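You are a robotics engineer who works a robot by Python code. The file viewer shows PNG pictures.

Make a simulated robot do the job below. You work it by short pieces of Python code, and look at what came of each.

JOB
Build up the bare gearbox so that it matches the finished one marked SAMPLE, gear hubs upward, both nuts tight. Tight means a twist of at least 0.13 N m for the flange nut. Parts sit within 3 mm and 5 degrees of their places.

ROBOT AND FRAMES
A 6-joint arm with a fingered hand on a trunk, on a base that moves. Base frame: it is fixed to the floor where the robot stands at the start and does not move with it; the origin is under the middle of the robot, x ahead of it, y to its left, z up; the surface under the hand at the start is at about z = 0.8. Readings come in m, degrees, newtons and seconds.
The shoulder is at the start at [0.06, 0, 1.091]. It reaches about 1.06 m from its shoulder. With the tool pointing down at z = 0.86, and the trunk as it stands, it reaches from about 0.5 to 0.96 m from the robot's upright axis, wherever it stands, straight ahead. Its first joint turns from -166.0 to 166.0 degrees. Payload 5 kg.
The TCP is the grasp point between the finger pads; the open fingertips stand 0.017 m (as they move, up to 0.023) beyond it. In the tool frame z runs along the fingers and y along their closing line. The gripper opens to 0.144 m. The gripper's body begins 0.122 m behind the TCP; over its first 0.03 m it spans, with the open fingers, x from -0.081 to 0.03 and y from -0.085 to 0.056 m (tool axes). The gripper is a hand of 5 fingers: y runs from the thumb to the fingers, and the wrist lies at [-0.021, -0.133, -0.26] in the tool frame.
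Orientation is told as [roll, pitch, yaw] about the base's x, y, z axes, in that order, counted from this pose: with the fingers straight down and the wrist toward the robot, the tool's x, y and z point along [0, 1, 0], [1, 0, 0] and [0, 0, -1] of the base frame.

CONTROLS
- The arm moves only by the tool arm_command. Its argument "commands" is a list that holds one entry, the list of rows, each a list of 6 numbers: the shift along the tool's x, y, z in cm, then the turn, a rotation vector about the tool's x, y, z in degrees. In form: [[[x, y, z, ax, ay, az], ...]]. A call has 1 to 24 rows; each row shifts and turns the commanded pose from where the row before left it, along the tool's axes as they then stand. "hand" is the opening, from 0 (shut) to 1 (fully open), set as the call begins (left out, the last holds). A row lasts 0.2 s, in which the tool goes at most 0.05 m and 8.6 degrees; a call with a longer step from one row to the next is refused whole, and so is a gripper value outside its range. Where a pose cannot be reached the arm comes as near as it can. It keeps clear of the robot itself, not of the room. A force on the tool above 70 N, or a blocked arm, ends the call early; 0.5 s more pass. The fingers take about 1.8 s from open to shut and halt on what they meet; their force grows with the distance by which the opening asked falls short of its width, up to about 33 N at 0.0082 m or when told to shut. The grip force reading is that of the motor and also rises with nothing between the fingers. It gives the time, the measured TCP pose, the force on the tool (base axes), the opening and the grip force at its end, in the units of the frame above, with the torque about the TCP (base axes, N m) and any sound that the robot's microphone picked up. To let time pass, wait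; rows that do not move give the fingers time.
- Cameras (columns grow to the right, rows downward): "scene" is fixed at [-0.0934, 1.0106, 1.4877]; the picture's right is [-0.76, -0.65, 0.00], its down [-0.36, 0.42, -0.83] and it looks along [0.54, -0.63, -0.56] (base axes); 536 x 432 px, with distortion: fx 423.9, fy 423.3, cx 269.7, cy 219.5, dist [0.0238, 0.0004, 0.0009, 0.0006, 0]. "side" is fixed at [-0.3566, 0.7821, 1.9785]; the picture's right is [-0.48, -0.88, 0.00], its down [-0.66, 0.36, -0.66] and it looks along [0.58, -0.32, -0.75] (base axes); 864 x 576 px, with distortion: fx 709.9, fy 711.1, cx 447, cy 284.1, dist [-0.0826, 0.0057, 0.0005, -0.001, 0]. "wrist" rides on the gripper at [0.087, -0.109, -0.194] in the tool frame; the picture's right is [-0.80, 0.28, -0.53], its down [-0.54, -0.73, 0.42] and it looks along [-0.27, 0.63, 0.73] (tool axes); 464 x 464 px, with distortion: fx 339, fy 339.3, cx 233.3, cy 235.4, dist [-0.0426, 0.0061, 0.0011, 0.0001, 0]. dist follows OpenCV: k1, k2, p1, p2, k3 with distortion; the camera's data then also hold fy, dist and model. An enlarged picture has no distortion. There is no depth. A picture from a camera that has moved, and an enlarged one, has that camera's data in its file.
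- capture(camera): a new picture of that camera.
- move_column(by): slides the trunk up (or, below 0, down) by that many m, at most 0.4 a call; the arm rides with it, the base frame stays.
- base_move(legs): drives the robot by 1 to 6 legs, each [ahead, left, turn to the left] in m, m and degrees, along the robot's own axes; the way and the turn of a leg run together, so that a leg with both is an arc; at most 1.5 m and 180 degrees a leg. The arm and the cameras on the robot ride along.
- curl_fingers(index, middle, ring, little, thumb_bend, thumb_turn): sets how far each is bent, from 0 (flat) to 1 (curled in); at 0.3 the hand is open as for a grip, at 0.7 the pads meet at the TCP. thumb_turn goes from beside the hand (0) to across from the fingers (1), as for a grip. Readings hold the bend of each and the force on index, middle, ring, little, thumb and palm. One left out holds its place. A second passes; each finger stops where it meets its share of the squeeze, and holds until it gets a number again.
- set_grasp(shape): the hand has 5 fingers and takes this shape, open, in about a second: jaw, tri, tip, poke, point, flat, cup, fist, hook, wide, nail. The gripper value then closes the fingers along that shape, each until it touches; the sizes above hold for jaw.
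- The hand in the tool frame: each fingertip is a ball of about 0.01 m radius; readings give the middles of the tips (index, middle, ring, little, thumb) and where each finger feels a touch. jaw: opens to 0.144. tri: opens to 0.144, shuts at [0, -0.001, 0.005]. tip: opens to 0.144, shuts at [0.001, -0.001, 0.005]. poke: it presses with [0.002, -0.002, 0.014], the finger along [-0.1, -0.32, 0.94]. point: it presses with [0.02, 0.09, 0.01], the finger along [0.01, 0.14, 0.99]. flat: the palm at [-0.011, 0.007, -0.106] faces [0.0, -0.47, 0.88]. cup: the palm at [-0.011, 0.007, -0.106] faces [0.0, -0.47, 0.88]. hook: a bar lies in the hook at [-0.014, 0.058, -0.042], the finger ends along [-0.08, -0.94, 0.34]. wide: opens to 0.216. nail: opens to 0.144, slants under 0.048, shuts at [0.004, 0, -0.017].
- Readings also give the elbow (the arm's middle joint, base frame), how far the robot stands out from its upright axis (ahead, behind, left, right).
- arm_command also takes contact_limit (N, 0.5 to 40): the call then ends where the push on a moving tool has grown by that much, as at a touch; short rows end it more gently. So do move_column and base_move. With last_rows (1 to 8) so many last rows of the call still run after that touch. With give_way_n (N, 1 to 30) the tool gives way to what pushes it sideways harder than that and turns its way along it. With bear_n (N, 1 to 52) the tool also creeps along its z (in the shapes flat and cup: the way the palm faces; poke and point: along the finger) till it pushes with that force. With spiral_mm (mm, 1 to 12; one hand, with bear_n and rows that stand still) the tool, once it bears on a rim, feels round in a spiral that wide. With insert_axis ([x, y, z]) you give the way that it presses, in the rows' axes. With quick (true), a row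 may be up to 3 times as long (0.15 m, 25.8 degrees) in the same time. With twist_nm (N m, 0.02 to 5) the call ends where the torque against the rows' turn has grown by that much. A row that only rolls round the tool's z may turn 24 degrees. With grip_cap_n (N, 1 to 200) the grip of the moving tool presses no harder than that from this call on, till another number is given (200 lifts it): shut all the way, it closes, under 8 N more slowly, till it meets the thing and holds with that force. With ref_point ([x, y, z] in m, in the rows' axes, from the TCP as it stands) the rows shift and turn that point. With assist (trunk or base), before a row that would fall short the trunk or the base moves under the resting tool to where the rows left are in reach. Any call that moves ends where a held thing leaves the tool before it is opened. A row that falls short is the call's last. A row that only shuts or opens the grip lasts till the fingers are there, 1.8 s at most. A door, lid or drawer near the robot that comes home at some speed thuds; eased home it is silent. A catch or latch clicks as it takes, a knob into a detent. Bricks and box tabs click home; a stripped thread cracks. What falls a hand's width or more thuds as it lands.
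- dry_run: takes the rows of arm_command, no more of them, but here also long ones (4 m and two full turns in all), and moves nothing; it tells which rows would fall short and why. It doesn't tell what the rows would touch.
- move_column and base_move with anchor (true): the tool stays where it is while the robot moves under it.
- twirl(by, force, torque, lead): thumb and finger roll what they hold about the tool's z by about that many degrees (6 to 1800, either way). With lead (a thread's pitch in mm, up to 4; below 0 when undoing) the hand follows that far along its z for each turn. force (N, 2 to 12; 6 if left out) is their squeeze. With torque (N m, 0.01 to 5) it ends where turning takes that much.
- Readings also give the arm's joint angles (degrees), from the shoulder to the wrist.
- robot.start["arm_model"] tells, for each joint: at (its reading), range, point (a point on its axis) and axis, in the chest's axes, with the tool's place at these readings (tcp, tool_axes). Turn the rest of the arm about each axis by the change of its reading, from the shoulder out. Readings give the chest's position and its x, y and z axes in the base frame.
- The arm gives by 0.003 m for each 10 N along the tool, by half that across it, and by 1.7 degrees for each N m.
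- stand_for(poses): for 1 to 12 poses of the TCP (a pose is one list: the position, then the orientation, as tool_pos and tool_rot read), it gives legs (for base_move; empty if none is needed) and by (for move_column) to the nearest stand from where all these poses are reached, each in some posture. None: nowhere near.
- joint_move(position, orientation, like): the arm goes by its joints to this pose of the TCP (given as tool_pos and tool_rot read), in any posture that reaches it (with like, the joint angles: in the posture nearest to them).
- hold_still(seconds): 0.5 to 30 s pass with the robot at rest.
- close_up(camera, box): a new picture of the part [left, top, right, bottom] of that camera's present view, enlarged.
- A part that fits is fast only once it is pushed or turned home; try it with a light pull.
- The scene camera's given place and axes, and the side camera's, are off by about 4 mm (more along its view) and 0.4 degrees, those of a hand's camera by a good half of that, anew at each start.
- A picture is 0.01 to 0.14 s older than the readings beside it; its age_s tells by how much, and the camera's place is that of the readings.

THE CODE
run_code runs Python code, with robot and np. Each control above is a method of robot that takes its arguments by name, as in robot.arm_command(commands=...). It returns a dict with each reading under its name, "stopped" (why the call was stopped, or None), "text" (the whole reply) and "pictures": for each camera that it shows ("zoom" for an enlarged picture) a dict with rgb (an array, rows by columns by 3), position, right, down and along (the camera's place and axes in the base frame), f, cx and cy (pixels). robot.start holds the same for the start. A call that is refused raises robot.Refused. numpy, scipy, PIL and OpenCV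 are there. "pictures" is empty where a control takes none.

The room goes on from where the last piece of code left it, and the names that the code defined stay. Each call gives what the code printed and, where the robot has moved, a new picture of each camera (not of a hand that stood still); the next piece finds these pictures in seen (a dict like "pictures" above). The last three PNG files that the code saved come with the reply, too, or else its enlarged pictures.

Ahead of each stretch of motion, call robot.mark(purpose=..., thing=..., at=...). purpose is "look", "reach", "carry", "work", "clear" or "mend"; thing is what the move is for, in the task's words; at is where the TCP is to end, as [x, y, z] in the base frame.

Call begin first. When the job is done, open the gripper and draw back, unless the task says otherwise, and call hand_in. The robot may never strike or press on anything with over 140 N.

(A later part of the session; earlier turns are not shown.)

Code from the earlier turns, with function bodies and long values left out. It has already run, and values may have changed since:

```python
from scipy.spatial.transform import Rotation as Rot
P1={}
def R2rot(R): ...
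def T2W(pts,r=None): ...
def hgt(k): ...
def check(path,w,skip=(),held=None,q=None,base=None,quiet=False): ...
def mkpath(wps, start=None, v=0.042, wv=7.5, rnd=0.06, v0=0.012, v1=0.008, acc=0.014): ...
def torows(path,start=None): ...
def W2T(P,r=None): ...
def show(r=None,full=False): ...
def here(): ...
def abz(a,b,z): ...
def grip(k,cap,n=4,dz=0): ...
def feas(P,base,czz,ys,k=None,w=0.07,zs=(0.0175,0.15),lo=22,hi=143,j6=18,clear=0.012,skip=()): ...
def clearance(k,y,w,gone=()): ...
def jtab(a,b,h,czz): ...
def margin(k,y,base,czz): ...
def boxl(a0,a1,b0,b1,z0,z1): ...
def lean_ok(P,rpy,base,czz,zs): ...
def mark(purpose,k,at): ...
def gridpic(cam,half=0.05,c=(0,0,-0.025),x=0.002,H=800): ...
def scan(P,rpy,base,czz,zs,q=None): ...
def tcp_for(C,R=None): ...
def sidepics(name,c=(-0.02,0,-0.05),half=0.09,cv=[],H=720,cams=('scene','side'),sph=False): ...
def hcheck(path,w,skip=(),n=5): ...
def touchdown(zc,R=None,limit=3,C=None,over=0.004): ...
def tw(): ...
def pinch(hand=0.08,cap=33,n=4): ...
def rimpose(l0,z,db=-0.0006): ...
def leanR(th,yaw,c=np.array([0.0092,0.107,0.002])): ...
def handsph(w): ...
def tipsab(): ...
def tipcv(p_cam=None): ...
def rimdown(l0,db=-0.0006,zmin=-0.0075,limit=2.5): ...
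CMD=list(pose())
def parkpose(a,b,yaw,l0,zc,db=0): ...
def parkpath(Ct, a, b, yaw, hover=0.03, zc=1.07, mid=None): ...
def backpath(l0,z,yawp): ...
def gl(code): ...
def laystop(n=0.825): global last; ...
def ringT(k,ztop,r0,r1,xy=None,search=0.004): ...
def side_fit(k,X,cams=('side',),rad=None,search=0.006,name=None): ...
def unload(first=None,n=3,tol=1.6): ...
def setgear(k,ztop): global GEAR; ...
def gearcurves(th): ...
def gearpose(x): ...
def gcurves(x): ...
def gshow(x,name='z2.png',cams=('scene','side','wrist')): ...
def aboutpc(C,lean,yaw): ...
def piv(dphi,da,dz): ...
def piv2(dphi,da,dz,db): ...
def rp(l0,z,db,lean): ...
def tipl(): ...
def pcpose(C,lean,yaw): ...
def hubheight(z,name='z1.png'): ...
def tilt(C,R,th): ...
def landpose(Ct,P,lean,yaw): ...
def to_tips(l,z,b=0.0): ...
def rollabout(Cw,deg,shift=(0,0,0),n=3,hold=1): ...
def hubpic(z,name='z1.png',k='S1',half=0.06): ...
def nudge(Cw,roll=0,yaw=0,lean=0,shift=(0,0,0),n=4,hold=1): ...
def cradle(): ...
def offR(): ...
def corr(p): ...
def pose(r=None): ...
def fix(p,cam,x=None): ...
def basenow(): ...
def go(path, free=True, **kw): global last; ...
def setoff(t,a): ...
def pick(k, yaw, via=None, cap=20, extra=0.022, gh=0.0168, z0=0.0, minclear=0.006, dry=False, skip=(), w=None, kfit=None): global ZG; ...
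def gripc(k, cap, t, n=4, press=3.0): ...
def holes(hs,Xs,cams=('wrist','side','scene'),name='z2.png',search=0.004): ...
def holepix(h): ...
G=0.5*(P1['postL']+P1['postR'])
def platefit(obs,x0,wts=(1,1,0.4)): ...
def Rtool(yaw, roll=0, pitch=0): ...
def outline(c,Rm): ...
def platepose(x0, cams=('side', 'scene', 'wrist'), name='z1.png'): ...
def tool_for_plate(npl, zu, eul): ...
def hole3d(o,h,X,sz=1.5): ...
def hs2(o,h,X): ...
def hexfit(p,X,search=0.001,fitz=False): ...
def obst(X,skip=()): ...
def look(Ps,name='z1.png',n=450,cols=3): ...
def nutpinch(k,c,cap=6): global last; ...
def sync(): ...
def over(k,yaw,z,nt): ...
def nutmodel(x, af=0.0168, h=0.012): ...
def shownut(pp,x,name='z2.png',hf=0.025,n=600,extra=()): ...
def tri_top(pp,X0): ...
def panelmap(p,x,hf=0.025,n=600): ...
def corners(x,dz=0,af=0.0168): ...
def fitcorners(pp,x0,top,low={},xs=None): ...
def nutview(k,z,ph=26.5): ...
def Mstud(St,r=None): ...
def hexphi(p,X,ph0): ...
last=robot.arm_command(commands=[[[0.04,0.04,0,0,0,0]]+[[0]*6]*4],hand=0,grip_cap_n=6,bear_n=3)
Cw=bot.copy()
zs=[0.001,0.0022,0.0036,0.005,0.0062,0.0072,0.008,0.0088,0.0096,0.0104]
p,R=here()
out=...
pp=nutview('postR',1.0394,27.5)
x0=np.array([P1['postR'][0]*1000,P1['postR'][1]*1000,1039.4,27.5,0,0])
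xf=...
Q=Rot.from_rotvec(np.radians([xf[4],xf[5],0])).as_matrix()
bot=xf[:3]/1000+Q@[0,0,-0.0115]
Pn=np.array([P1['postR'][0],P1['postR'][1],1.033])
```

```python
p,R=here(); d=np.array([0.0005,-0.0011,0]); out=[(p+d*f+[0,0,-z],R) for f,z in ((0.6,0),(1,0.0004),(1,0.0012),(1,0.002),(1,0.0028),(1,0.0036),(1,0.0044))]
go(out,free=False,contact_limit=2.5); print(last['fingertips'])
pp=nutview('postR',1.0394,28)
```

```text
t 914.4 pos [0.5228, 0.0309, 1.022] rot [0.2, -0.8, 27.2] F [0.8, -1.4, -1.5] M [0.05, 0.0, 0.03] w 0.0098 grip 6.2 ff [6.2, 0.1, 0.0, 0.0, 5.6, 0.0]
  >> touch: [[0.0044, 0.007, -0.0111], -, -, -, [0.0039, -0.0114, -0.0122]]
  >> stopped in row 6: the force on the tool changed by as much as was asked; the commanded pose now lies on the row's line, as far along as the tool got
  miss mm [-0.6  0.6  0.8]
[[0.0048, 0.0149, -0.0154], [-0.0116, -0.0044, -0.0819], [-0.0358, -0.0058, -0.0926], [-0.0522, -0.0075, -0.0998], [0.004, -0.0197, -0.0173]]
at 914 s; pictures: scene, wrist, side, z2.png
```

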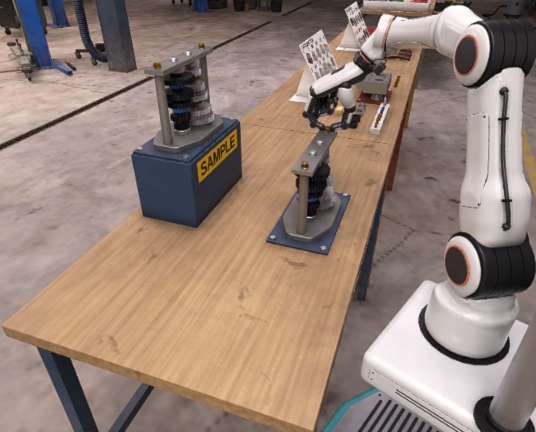

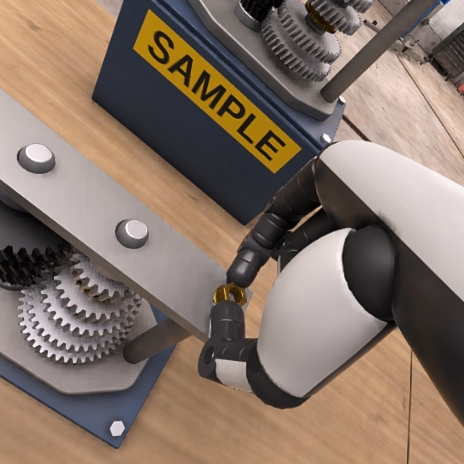

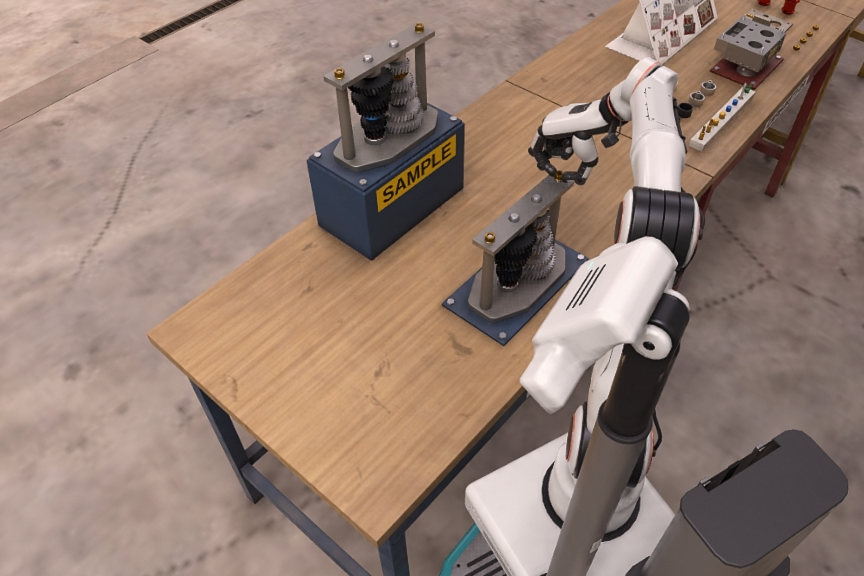

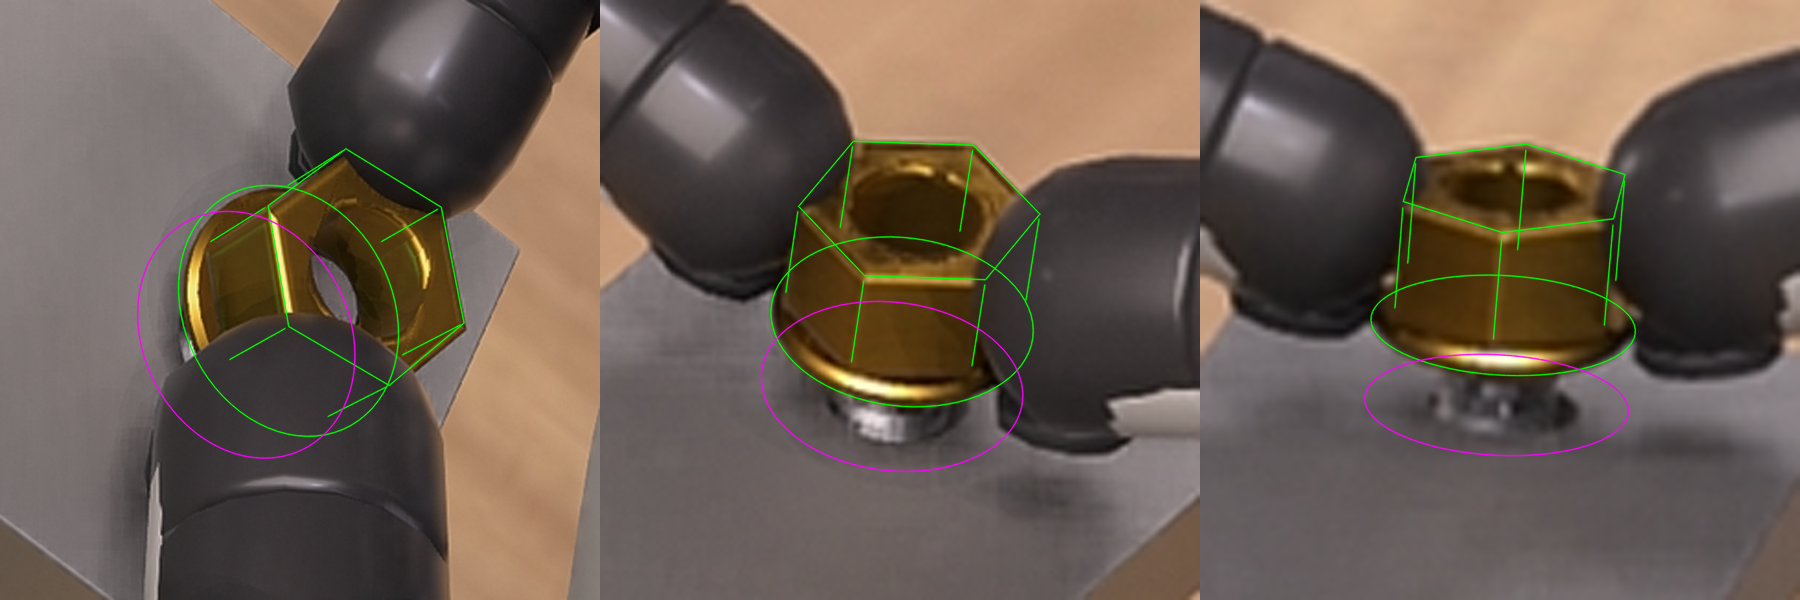

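```python
p,R=here(); mark('work','nut1',p+[0,0,-0.006])
last=robot.twirl(by=1100,force=6,lead=1.7); show(full=True); sync()
pp=nutview('postR',1.0333,28)
St=np.array([P1['postR'][0],P1['postR'][1],1.0333])
for cam in pp: print(cam,hexfit(pp[cam],St).round(2))
print('stud in tool',(W2T(St)*1000).round(1))
```

```text
t 967.9 pos [0.522, 0.0303, 1.019] rot [0.2, -0.8, 27.2] F [0.9, 0.1, 0.3] M [0.02, 0.0, 0.03] w 0.0161 grip 0.0 ff [0.1, 0.1, 0.0, 0.0, 0.0, 0.1]
  tips [[0.0109, 0.0191, -0.0143], [-0.012, -0.0055, -0.0727], [-0.0021, -0.0232, -0.0173]]
  >> fingers rolled: 1098.0
  >> strokes: 27
wrist [519.65  30.12  -0.52  16.54]
side [518.68  31.21  -0.51  16.75]
scene [518.7   31.19  -0.83  16.62]
stud in tool [  4.   -1.3 -14.3]
at 968 s; pictures: scene, wrist, side, z2.png
```

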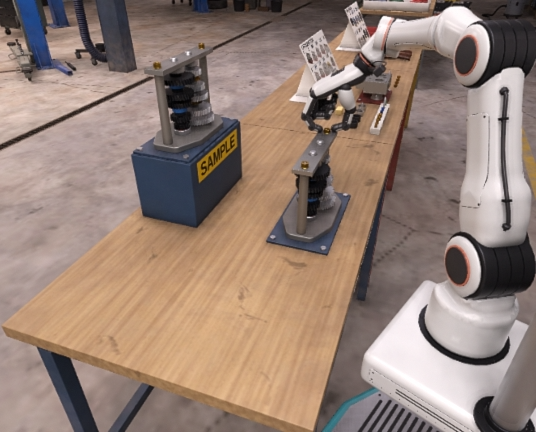

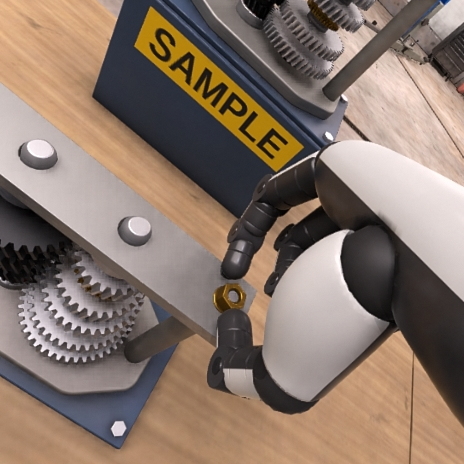

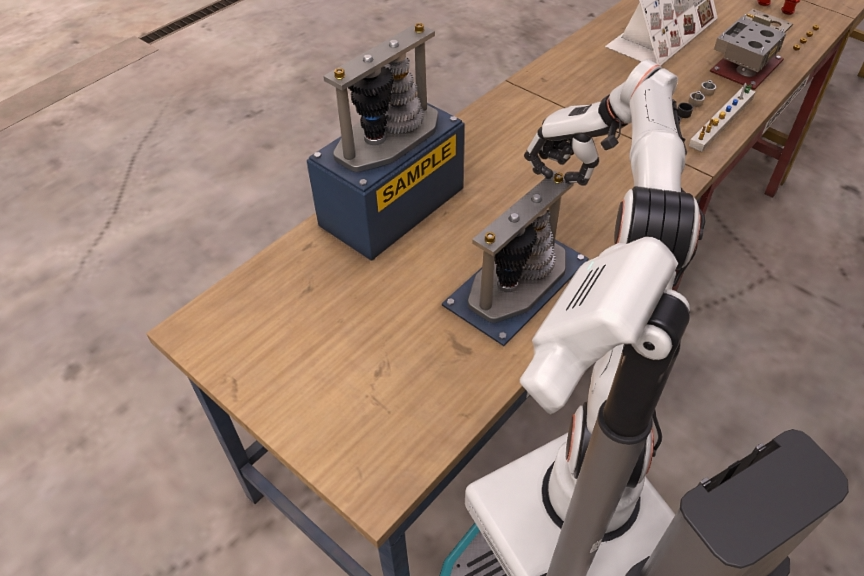

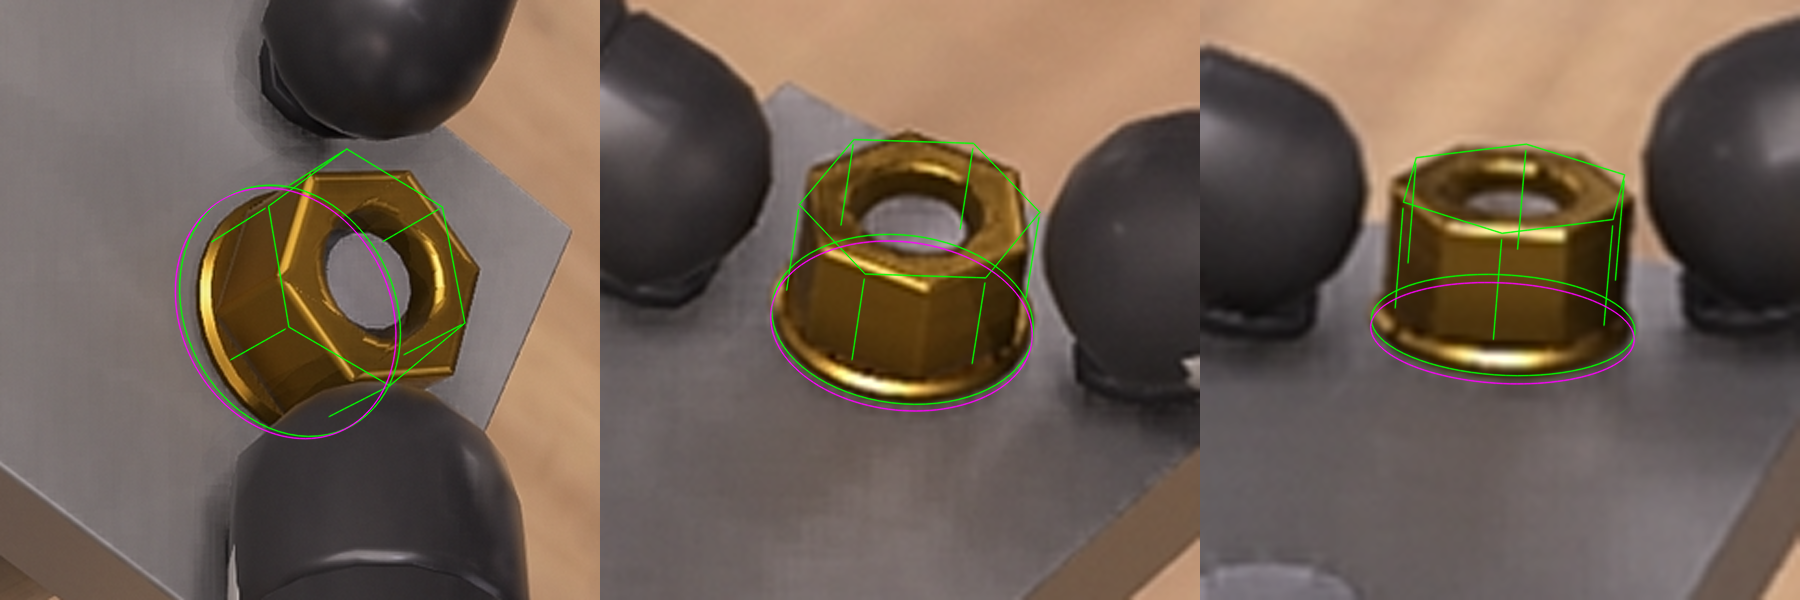

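```python
p,R=here(); yawT=55
E=over('postR',yawT,1.0165,(0.003,-0.0012))
path=mkpath([(E,yawT)],start=(p,R),v=0.035,wv=6.5,v0=0.015,v1=0.012)
e,near,q=check(path,0.026,skip=('postR','cover')); mark('reach','nut1',E)
go(path,free=True,hand=0.028/0.144)
pp=nutview('postR',1.0333,-0.5)
hf=hexphi(pp['wrist'],St,0); print(hf.round(1),'wrist: nut in tool',(W2T(np.array([hf[0]/1000,hf[1]/1000,St[2]]))*1000).round(1),'stud in tool',(W2T(St)*1000).round(1),last['fingertips'])
```

```text
rows 6 ik err 0.0000 max dq [0. 3. 0. 4. 3. 6. 7.] q end [  39.   29.    0.   68.    4.  105. -131.] 
  nearest [('on_bear2', (0.0391, 5, 1)), ('shB', (0.042, 5, 1)), ('on_S5', (0.0511, 5, 0)), ('on_brass1', (0.0654, 5, 0))]
t 969.7 pos [0.5234, 0.0324, 1.0154] rot [0.2, -0.1, 55.4] F [2.4, 0.1, 0.0] M [0.0, 0.02, -0.03] w 0.028 grip 0.0 ff [0.2, 0.1, 0.1, 0.0, 0.0, 0.0]
  tips [[0.0019, 0.024, -0.016], [-0.0122, -0.0056, -0.0672], [0.0029, -0.0255, -0.0174]]
  miss mm [ 1.4 -0.  -1.1]
[519.5  31.5  -0.5] wrist: nut in tool [  3.5  -1.4 -17.9] stud in tool [  4.2  -2.  -17.9] [[0.0019, 0.024, -0.016], [-0.0122, -0.0056, -0.0672], [-0.035, -0.0094, -0.0784], [-0.0509, -0.0115, -0.0882], [0.0029, -0.0255, -0.0174]]
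at 970 s; pictures: scene, wrist, side, z2.png
```

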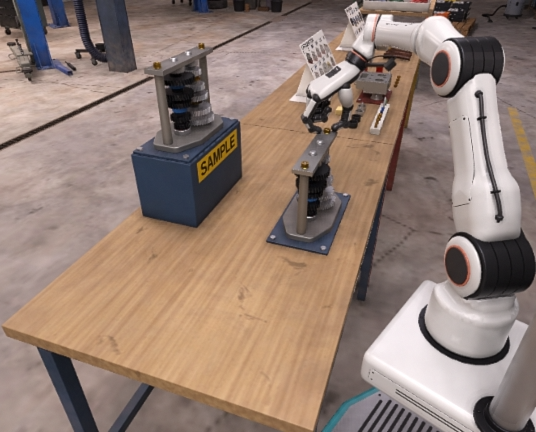

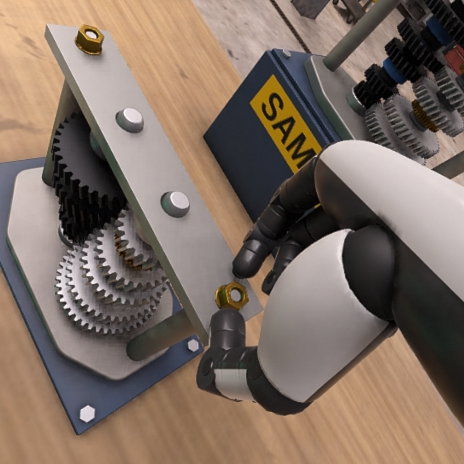

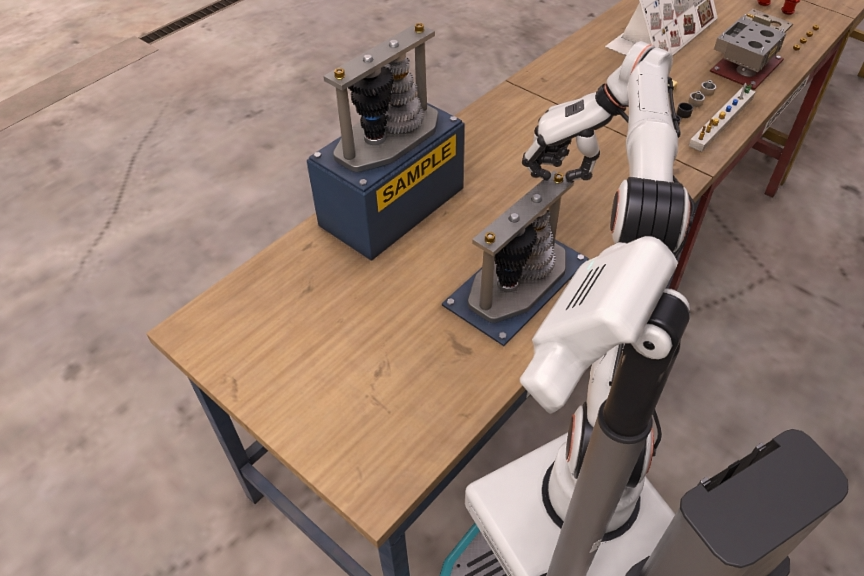

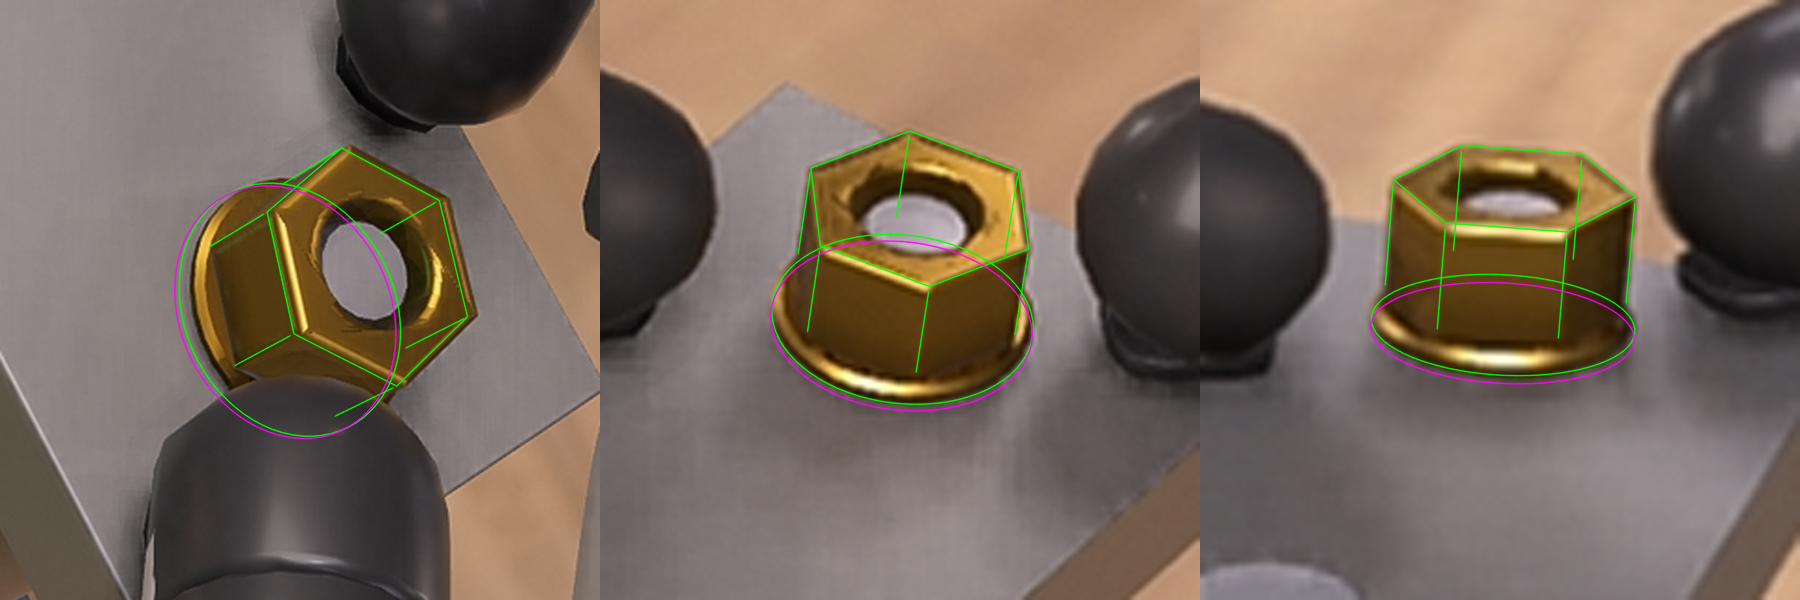

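```python
p,R=here(); mark('work','nut1',p)
last=robot.arm_command(commands=[[[0.03,0,0.09,0,0,0]]+[[0]*6]*4],hand=0,grip_cap_n=200); show(full=True); sync(); print('M',Mstud(St))
if last['finger forces'][0]>20 and last['finger forces'][4]>20 and last['gripper_width']>0.008:
    Sw=T2W([0.0036,-0.0012,-0.018])[0]
    go(nudge(Sw,yaw=-48,n=24,hold=0),free=False,twist_nm=0.19); print(last['fingertips'][0],last['fingertips'][4],'M about stud',Mstud(St))
ph=-0.5-(55.4-last['tool_rot'][2])
pp=nutview('postR',1.0333,ph)
for cam in pp: print(cam,hexphi(pp[cam],St,ph+8).round(1))
```

```text
t 971.9 pos [0.5225, 0.0337, 1.0151] rot [0.2, -0.4, 55.4] F [1.5, 1.7, 3.1] M [0.16, -0.09, 0.06] w 0.0118 grip 33.2 ff [31.4, 0.1, 0.1, 0.1, 27.6, 0.1]
  tips [[0.0041, 0.0141, -0.0164], [-0.0118, -0.0046, -0.0813], [0.0033, -0.0192, -0.0187]]
  >> mean force: [1.86, 1.11, 1.81]
  >> touch: [[0.0016, 0.0076, -0.0074], -, -, -, [0.0021, -0.0104, -0.0152]]
M 0.065
t 978.4 pos [0.5214, 0.0292, 1.0157] rot [-0.1, -0.1, 21.4] F [5.2, -3.0, 1.5] M [0.13, -0.03, 0.2] w 0.0109 grip 33.1 ff [32.1, 0.0, 0.0, 0.0, 29.5, 0.0]
  >> touch: [[0.0052, 0.0079, -0.01], -, -, -, [0.0049, -0.0112, -0.0147]]
  >> stopped in row 19: the torque grew by the amount asked; the commanded pose is now the measured one
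  miss mm [ 0.8 -2.1  0.6]
[0.0041, 0.015, -0.015] [0.0025, -0.0195, -0.018] M about stud 0.213
wrist [518.6  30.  -14.3]
side [518.6  31.4 -13.5]
scene [518.6  34.1 -12.3]
at 978 s; pictures: scene, wrist, side, z2.png
```

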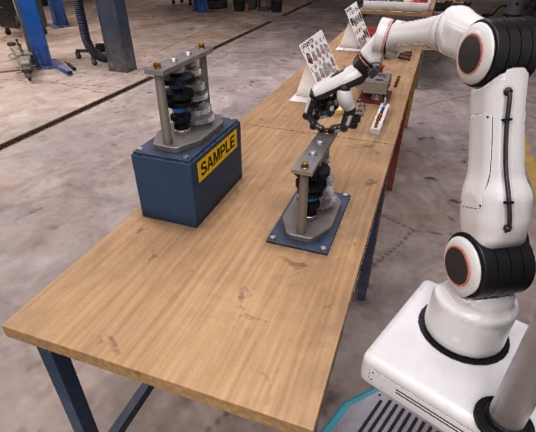

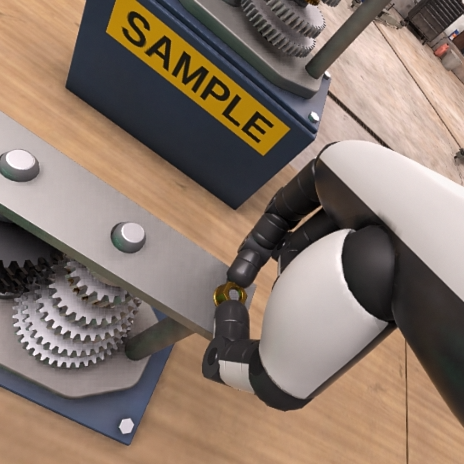

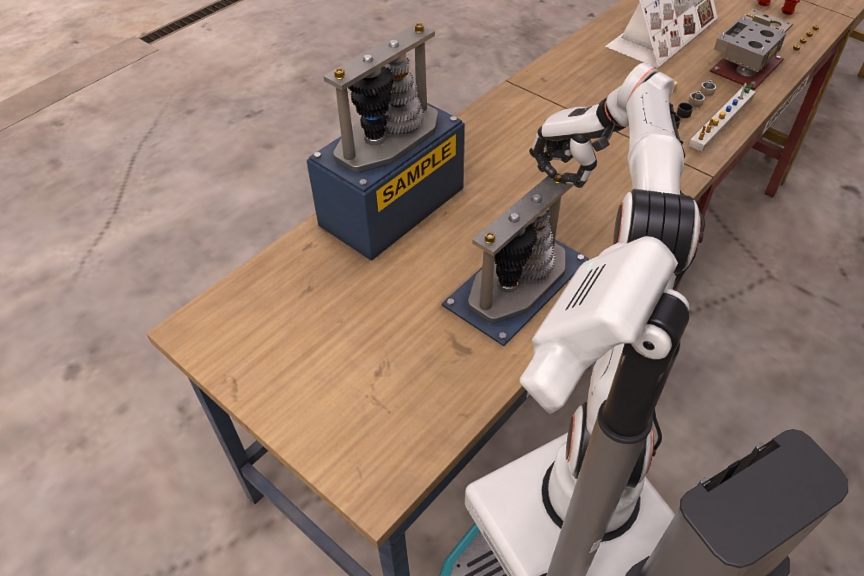

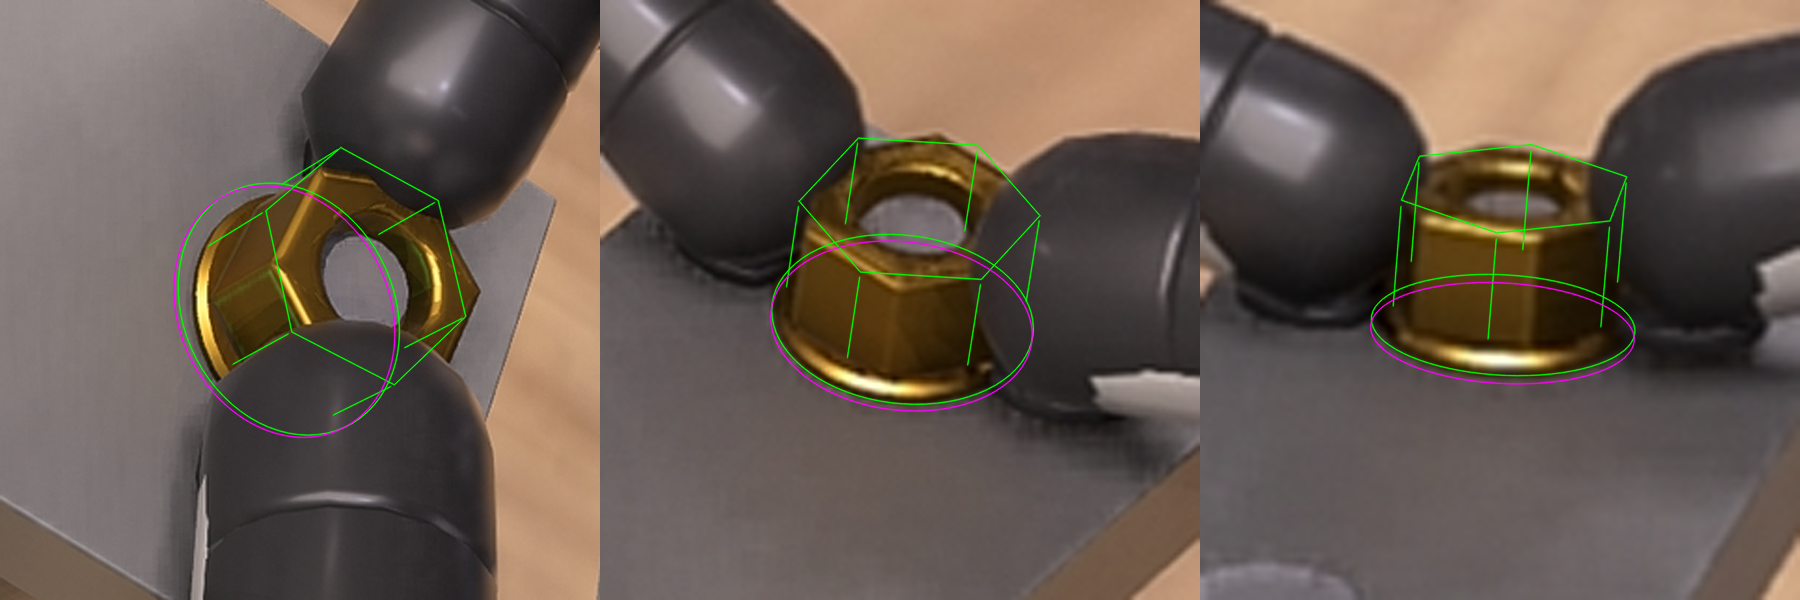

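```python
Sw=T2W([0.0036,-0.002,-0.018])[0]
go(nudge(Sw,yaw=-5,shift=(0.0006,-0.0003,0.0006),n=4,hold=0),free=False,twist_nm=0.09); print(last['fingertips'][0],last['fingertips'][4],'M about stud',Mstud(St),tw())
pp=nutview('postR',1.0333,-14)
for cam in pp: print(cam,hexphi(pp[cam],St,-15).round(1))
```

```text
t 979.5 pos [0.5212, 0.0288, 1.0157] rot [0.2, -0.2, 16.7] F [4.1, -3.6, 0.9] M [0.11, -0.04, 0.25] w 0.0109 grip 32.9 ff [31.5, 0.0, 0.0, 0.0, 30.3, 0.0]
  >> touch: [[0.0052, 0.0075, -0.0103], -, -, -, [0.0052, -0.0109, -0.0156]]
  miss mm [-0.6  0.2 -0.6]
[0.0041, 0.015, -0.015] [0.0025, -0.0195, -0.018] M about stud 0.259 [[0.5266, 0.0342, 1.026], None, None, None, [0.509, 0.0289, 1.0313]]
wrist [516.9  29.9 -21.7]
side [518.3  31.4 -19.8]
scene [518.2  33.9  -8.7]
at 979 s; pictures: scene, wrist, side, z2.png
```

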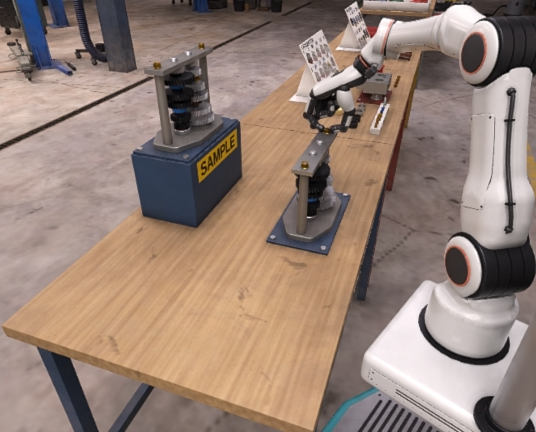

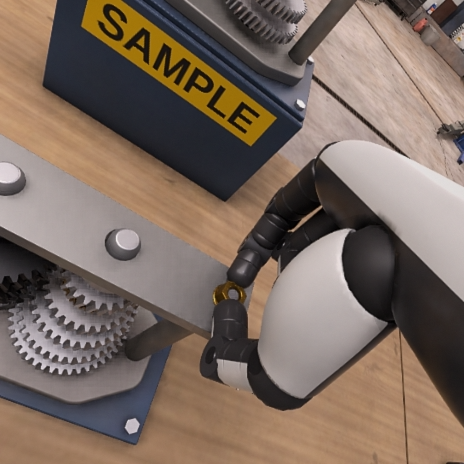

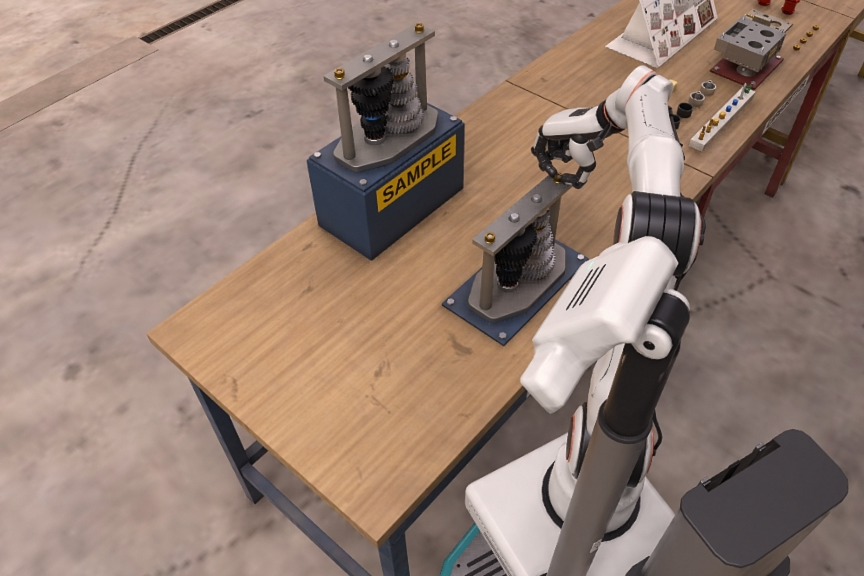

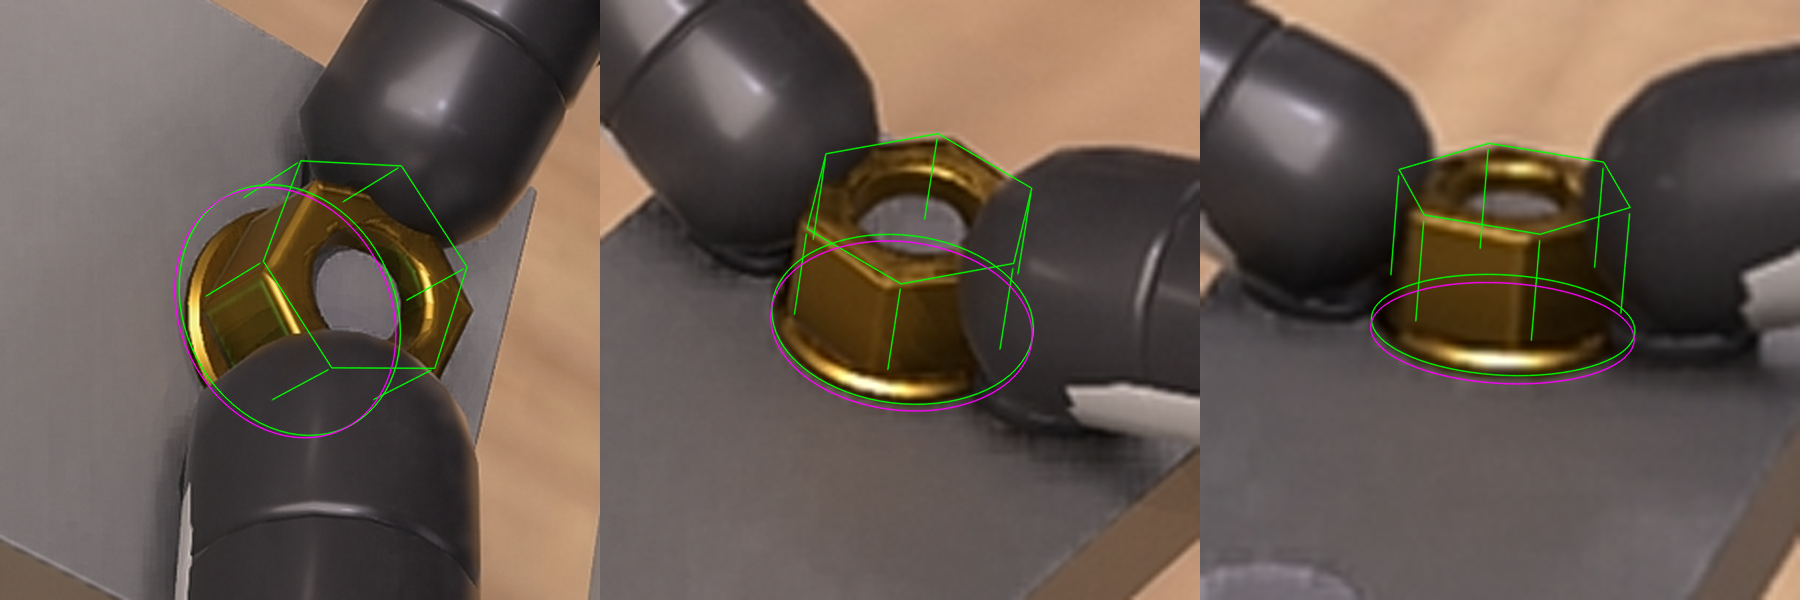

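```python
p,R=here(); r0=R2rot(R)
Ee=np.array([0.475,-0.005,1.17])
up=[(p,R)]*3+[(p+[0,0,0.003],R),(p+[0,0,0.012],R),(p+[0,0,0.03],R)]
p1=mkpath([(p+[0,0,0.08],[0,0,r0[2]]),(Ee,18)],start=up[-1],rnd=0.04,v0=0.022,v1=0.008,acc=0.01)
e,near,q=check(p1,0.144); dr=robot.dry_run(commands=[torows(up+p1,tuple(CMD))])['text']; print(dr.split('\n')[0]); assert 'every row' in dr
mark('clear','nut1',Ee)
go(up+p1[:1],hand=0.036/0.144); go(p1[1:],hand=1.0)
```

```text
rows 6 ik err 0.0000 max dq [2. 0. 0. 4. 3. 6. 2.] q end [ 45.  13.   0.  69.   3.  97. -93.] 
  nearest [('cover', (0.06, 0, 10)), ('postR', (0.0715, 0, 10)), ('on_bear2', (0.0932, 0, 10)), ('shB', (0.0958, 0, 10))]
every row is in reach
t 983.2 pos [0.5215, 0.0281, 1.0673] rot [0.0, -0.5, 16.0] F [-0.5, 0.6, -0.5] M [0.02, -0.02, 0.0] w 0.0372 grip 0.1 ff [0.0, 0.0, 0.0, 0.0, 0.0, 0.0]
  tips [[0.0032, 0.0288, -0.0157], [-0.0108, -0.0062, -0.0675], [0.0035, -0.0292, -0.018]]
  miss mm [-0.3 -0.5 -0.2]
t 984.7 pos [0.4757, -0.002, 1.1712] rot [-0.1, 0.2, 18.3] F [-0.7, 0.0, 0.6] M [-0.01, 0.04, -0.01] w 0.1367 grip 0.1 ff [0.0, 0.0, 0.1, 0.1, 0.0, 0.1]
  tips [[0.0001, 0.0797, 0.0037], [-0.0108, -0.0062, -0.0675], [0.0, -0.083, 0.0036]]
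  miss mm [0.3 1.5 1.2]
at 985 s; pictures: scene, wrist, side
```

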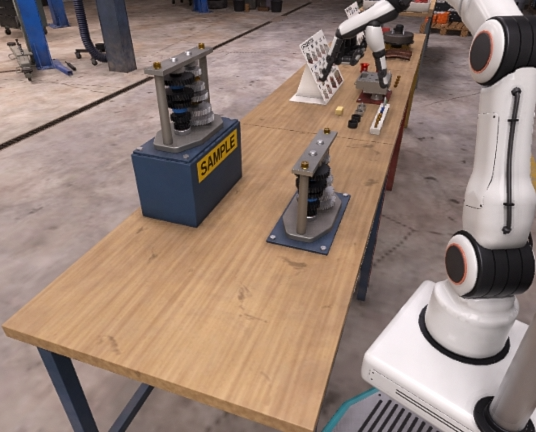

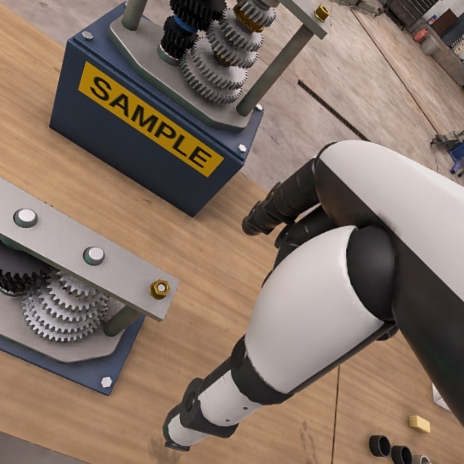

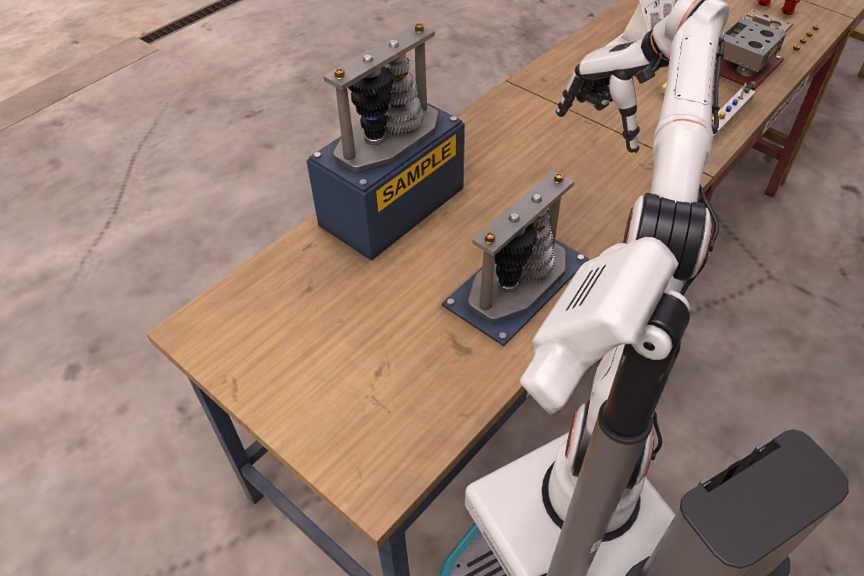

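```python
for k,ph in (('postL',35),('postR',-19)):
    St=np.array([P1[k][0],P1[k][1],1.0333])
    pp=look([('side',St,0.03),('scene',St,0.03)]+([('wrist',St,0.03)] if k=='postR' else []),name=None)
    for cam in pp: print(k,cam,hexfit(pp[cam],St).round(1))
Gc=np.array([G[0],G[1],0.93]); Sc=(P1['sA']+P1['sB'])/2; Sc[2]=1.131
look([('side',Gc,0.15),('side',Sc,0.15),('scene',Gc,0.15),('scene',Sc,0.15)],n=800,cols=2,name='z1.png')
look([('scene',[0.4384,0.2474,1.015],0.028),('scene',[0.5186,0.0314,1.015],0.028),('side',[0.4384,0.2474,1.015],0.03),('wrist',[0.5186,0.0314,1.015],0.035),('scene',P1['sNL']-[0,0,0.018],0.028),('side',P1['sNL']-[0,0,0.018],0.03)],n=500,cols=3,name='z2.png');
```

```text
postL side [438.6 247.2  36.6  17.2]
postL scene [438.5 247.5  35.8  17.5]
postR side [518.5  31.5  37.2  17.3]
postR scene [518.4  32.1  35.7  17.8]
postR wrist [519.1  30.2  38.6  17. ]
at 995 s; pictures: z1.png, z2.png
```

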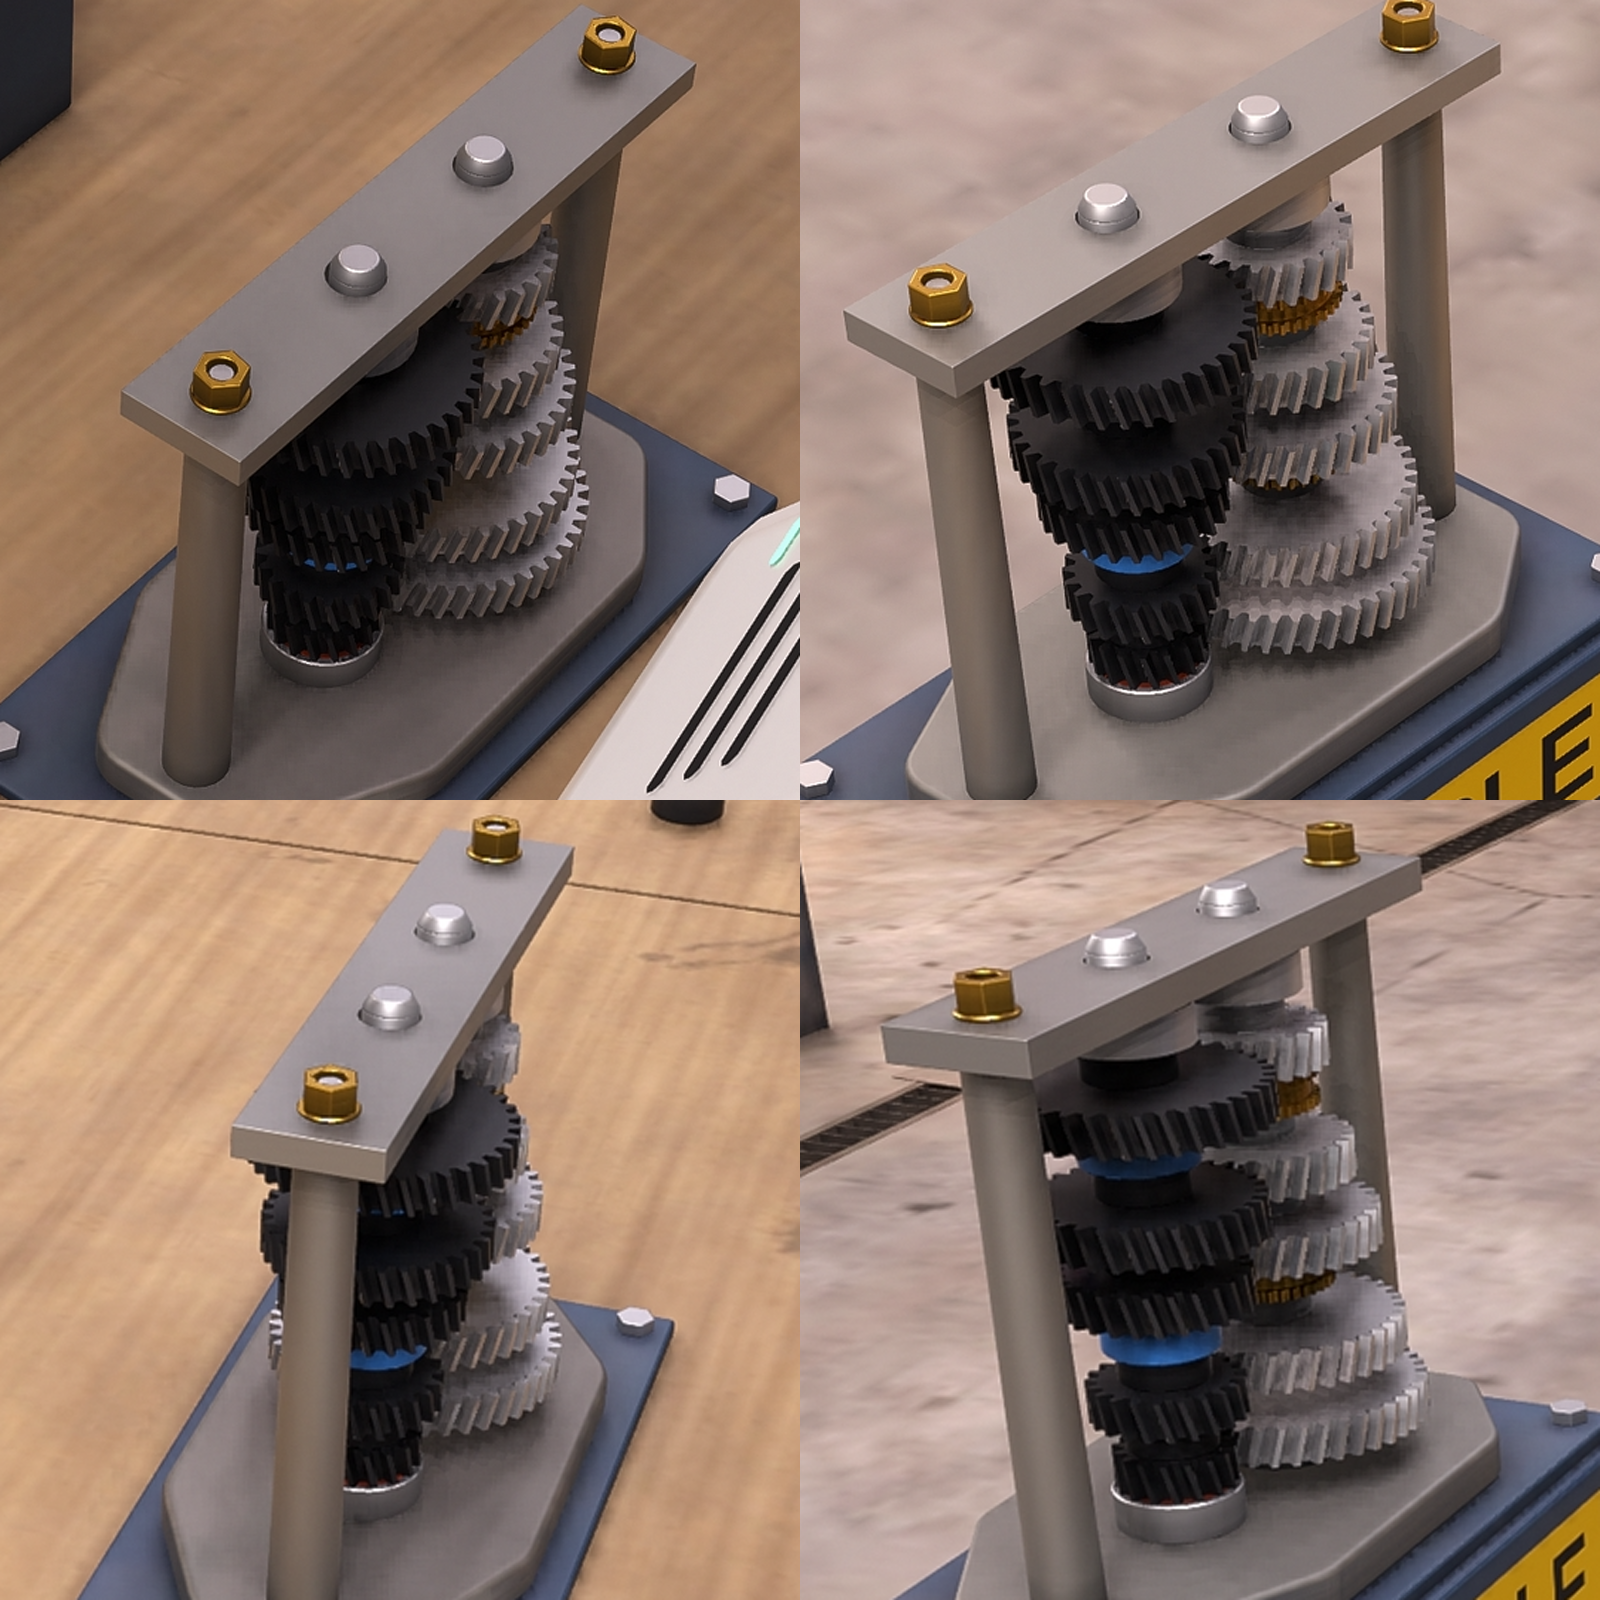

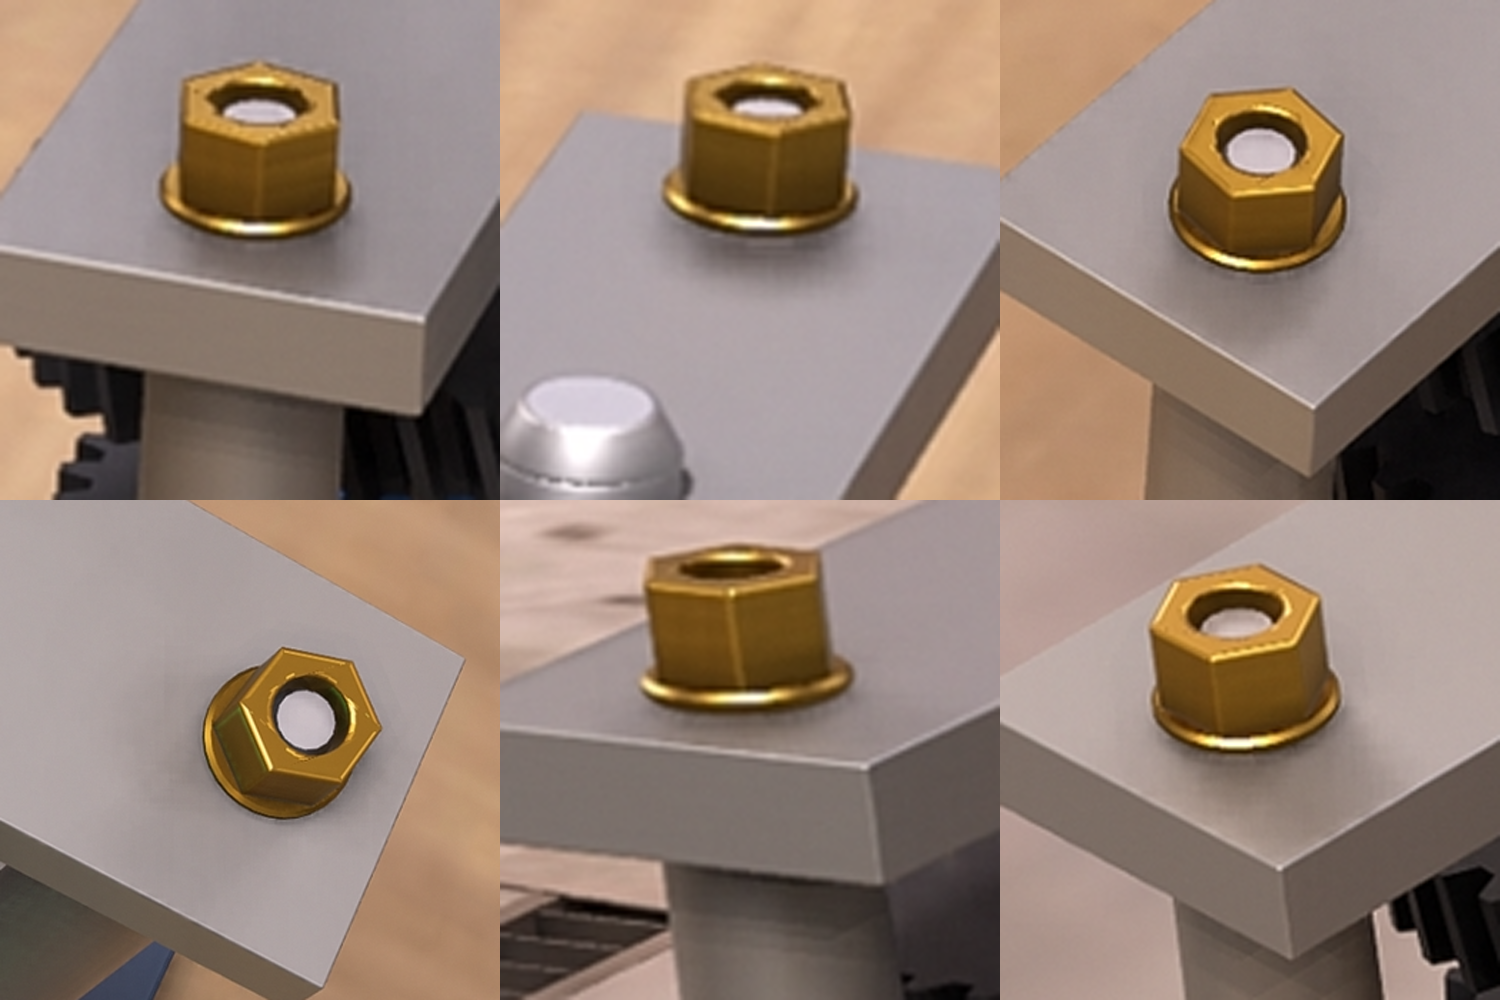

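Request:
hand_in()

```text
Handed in.
```

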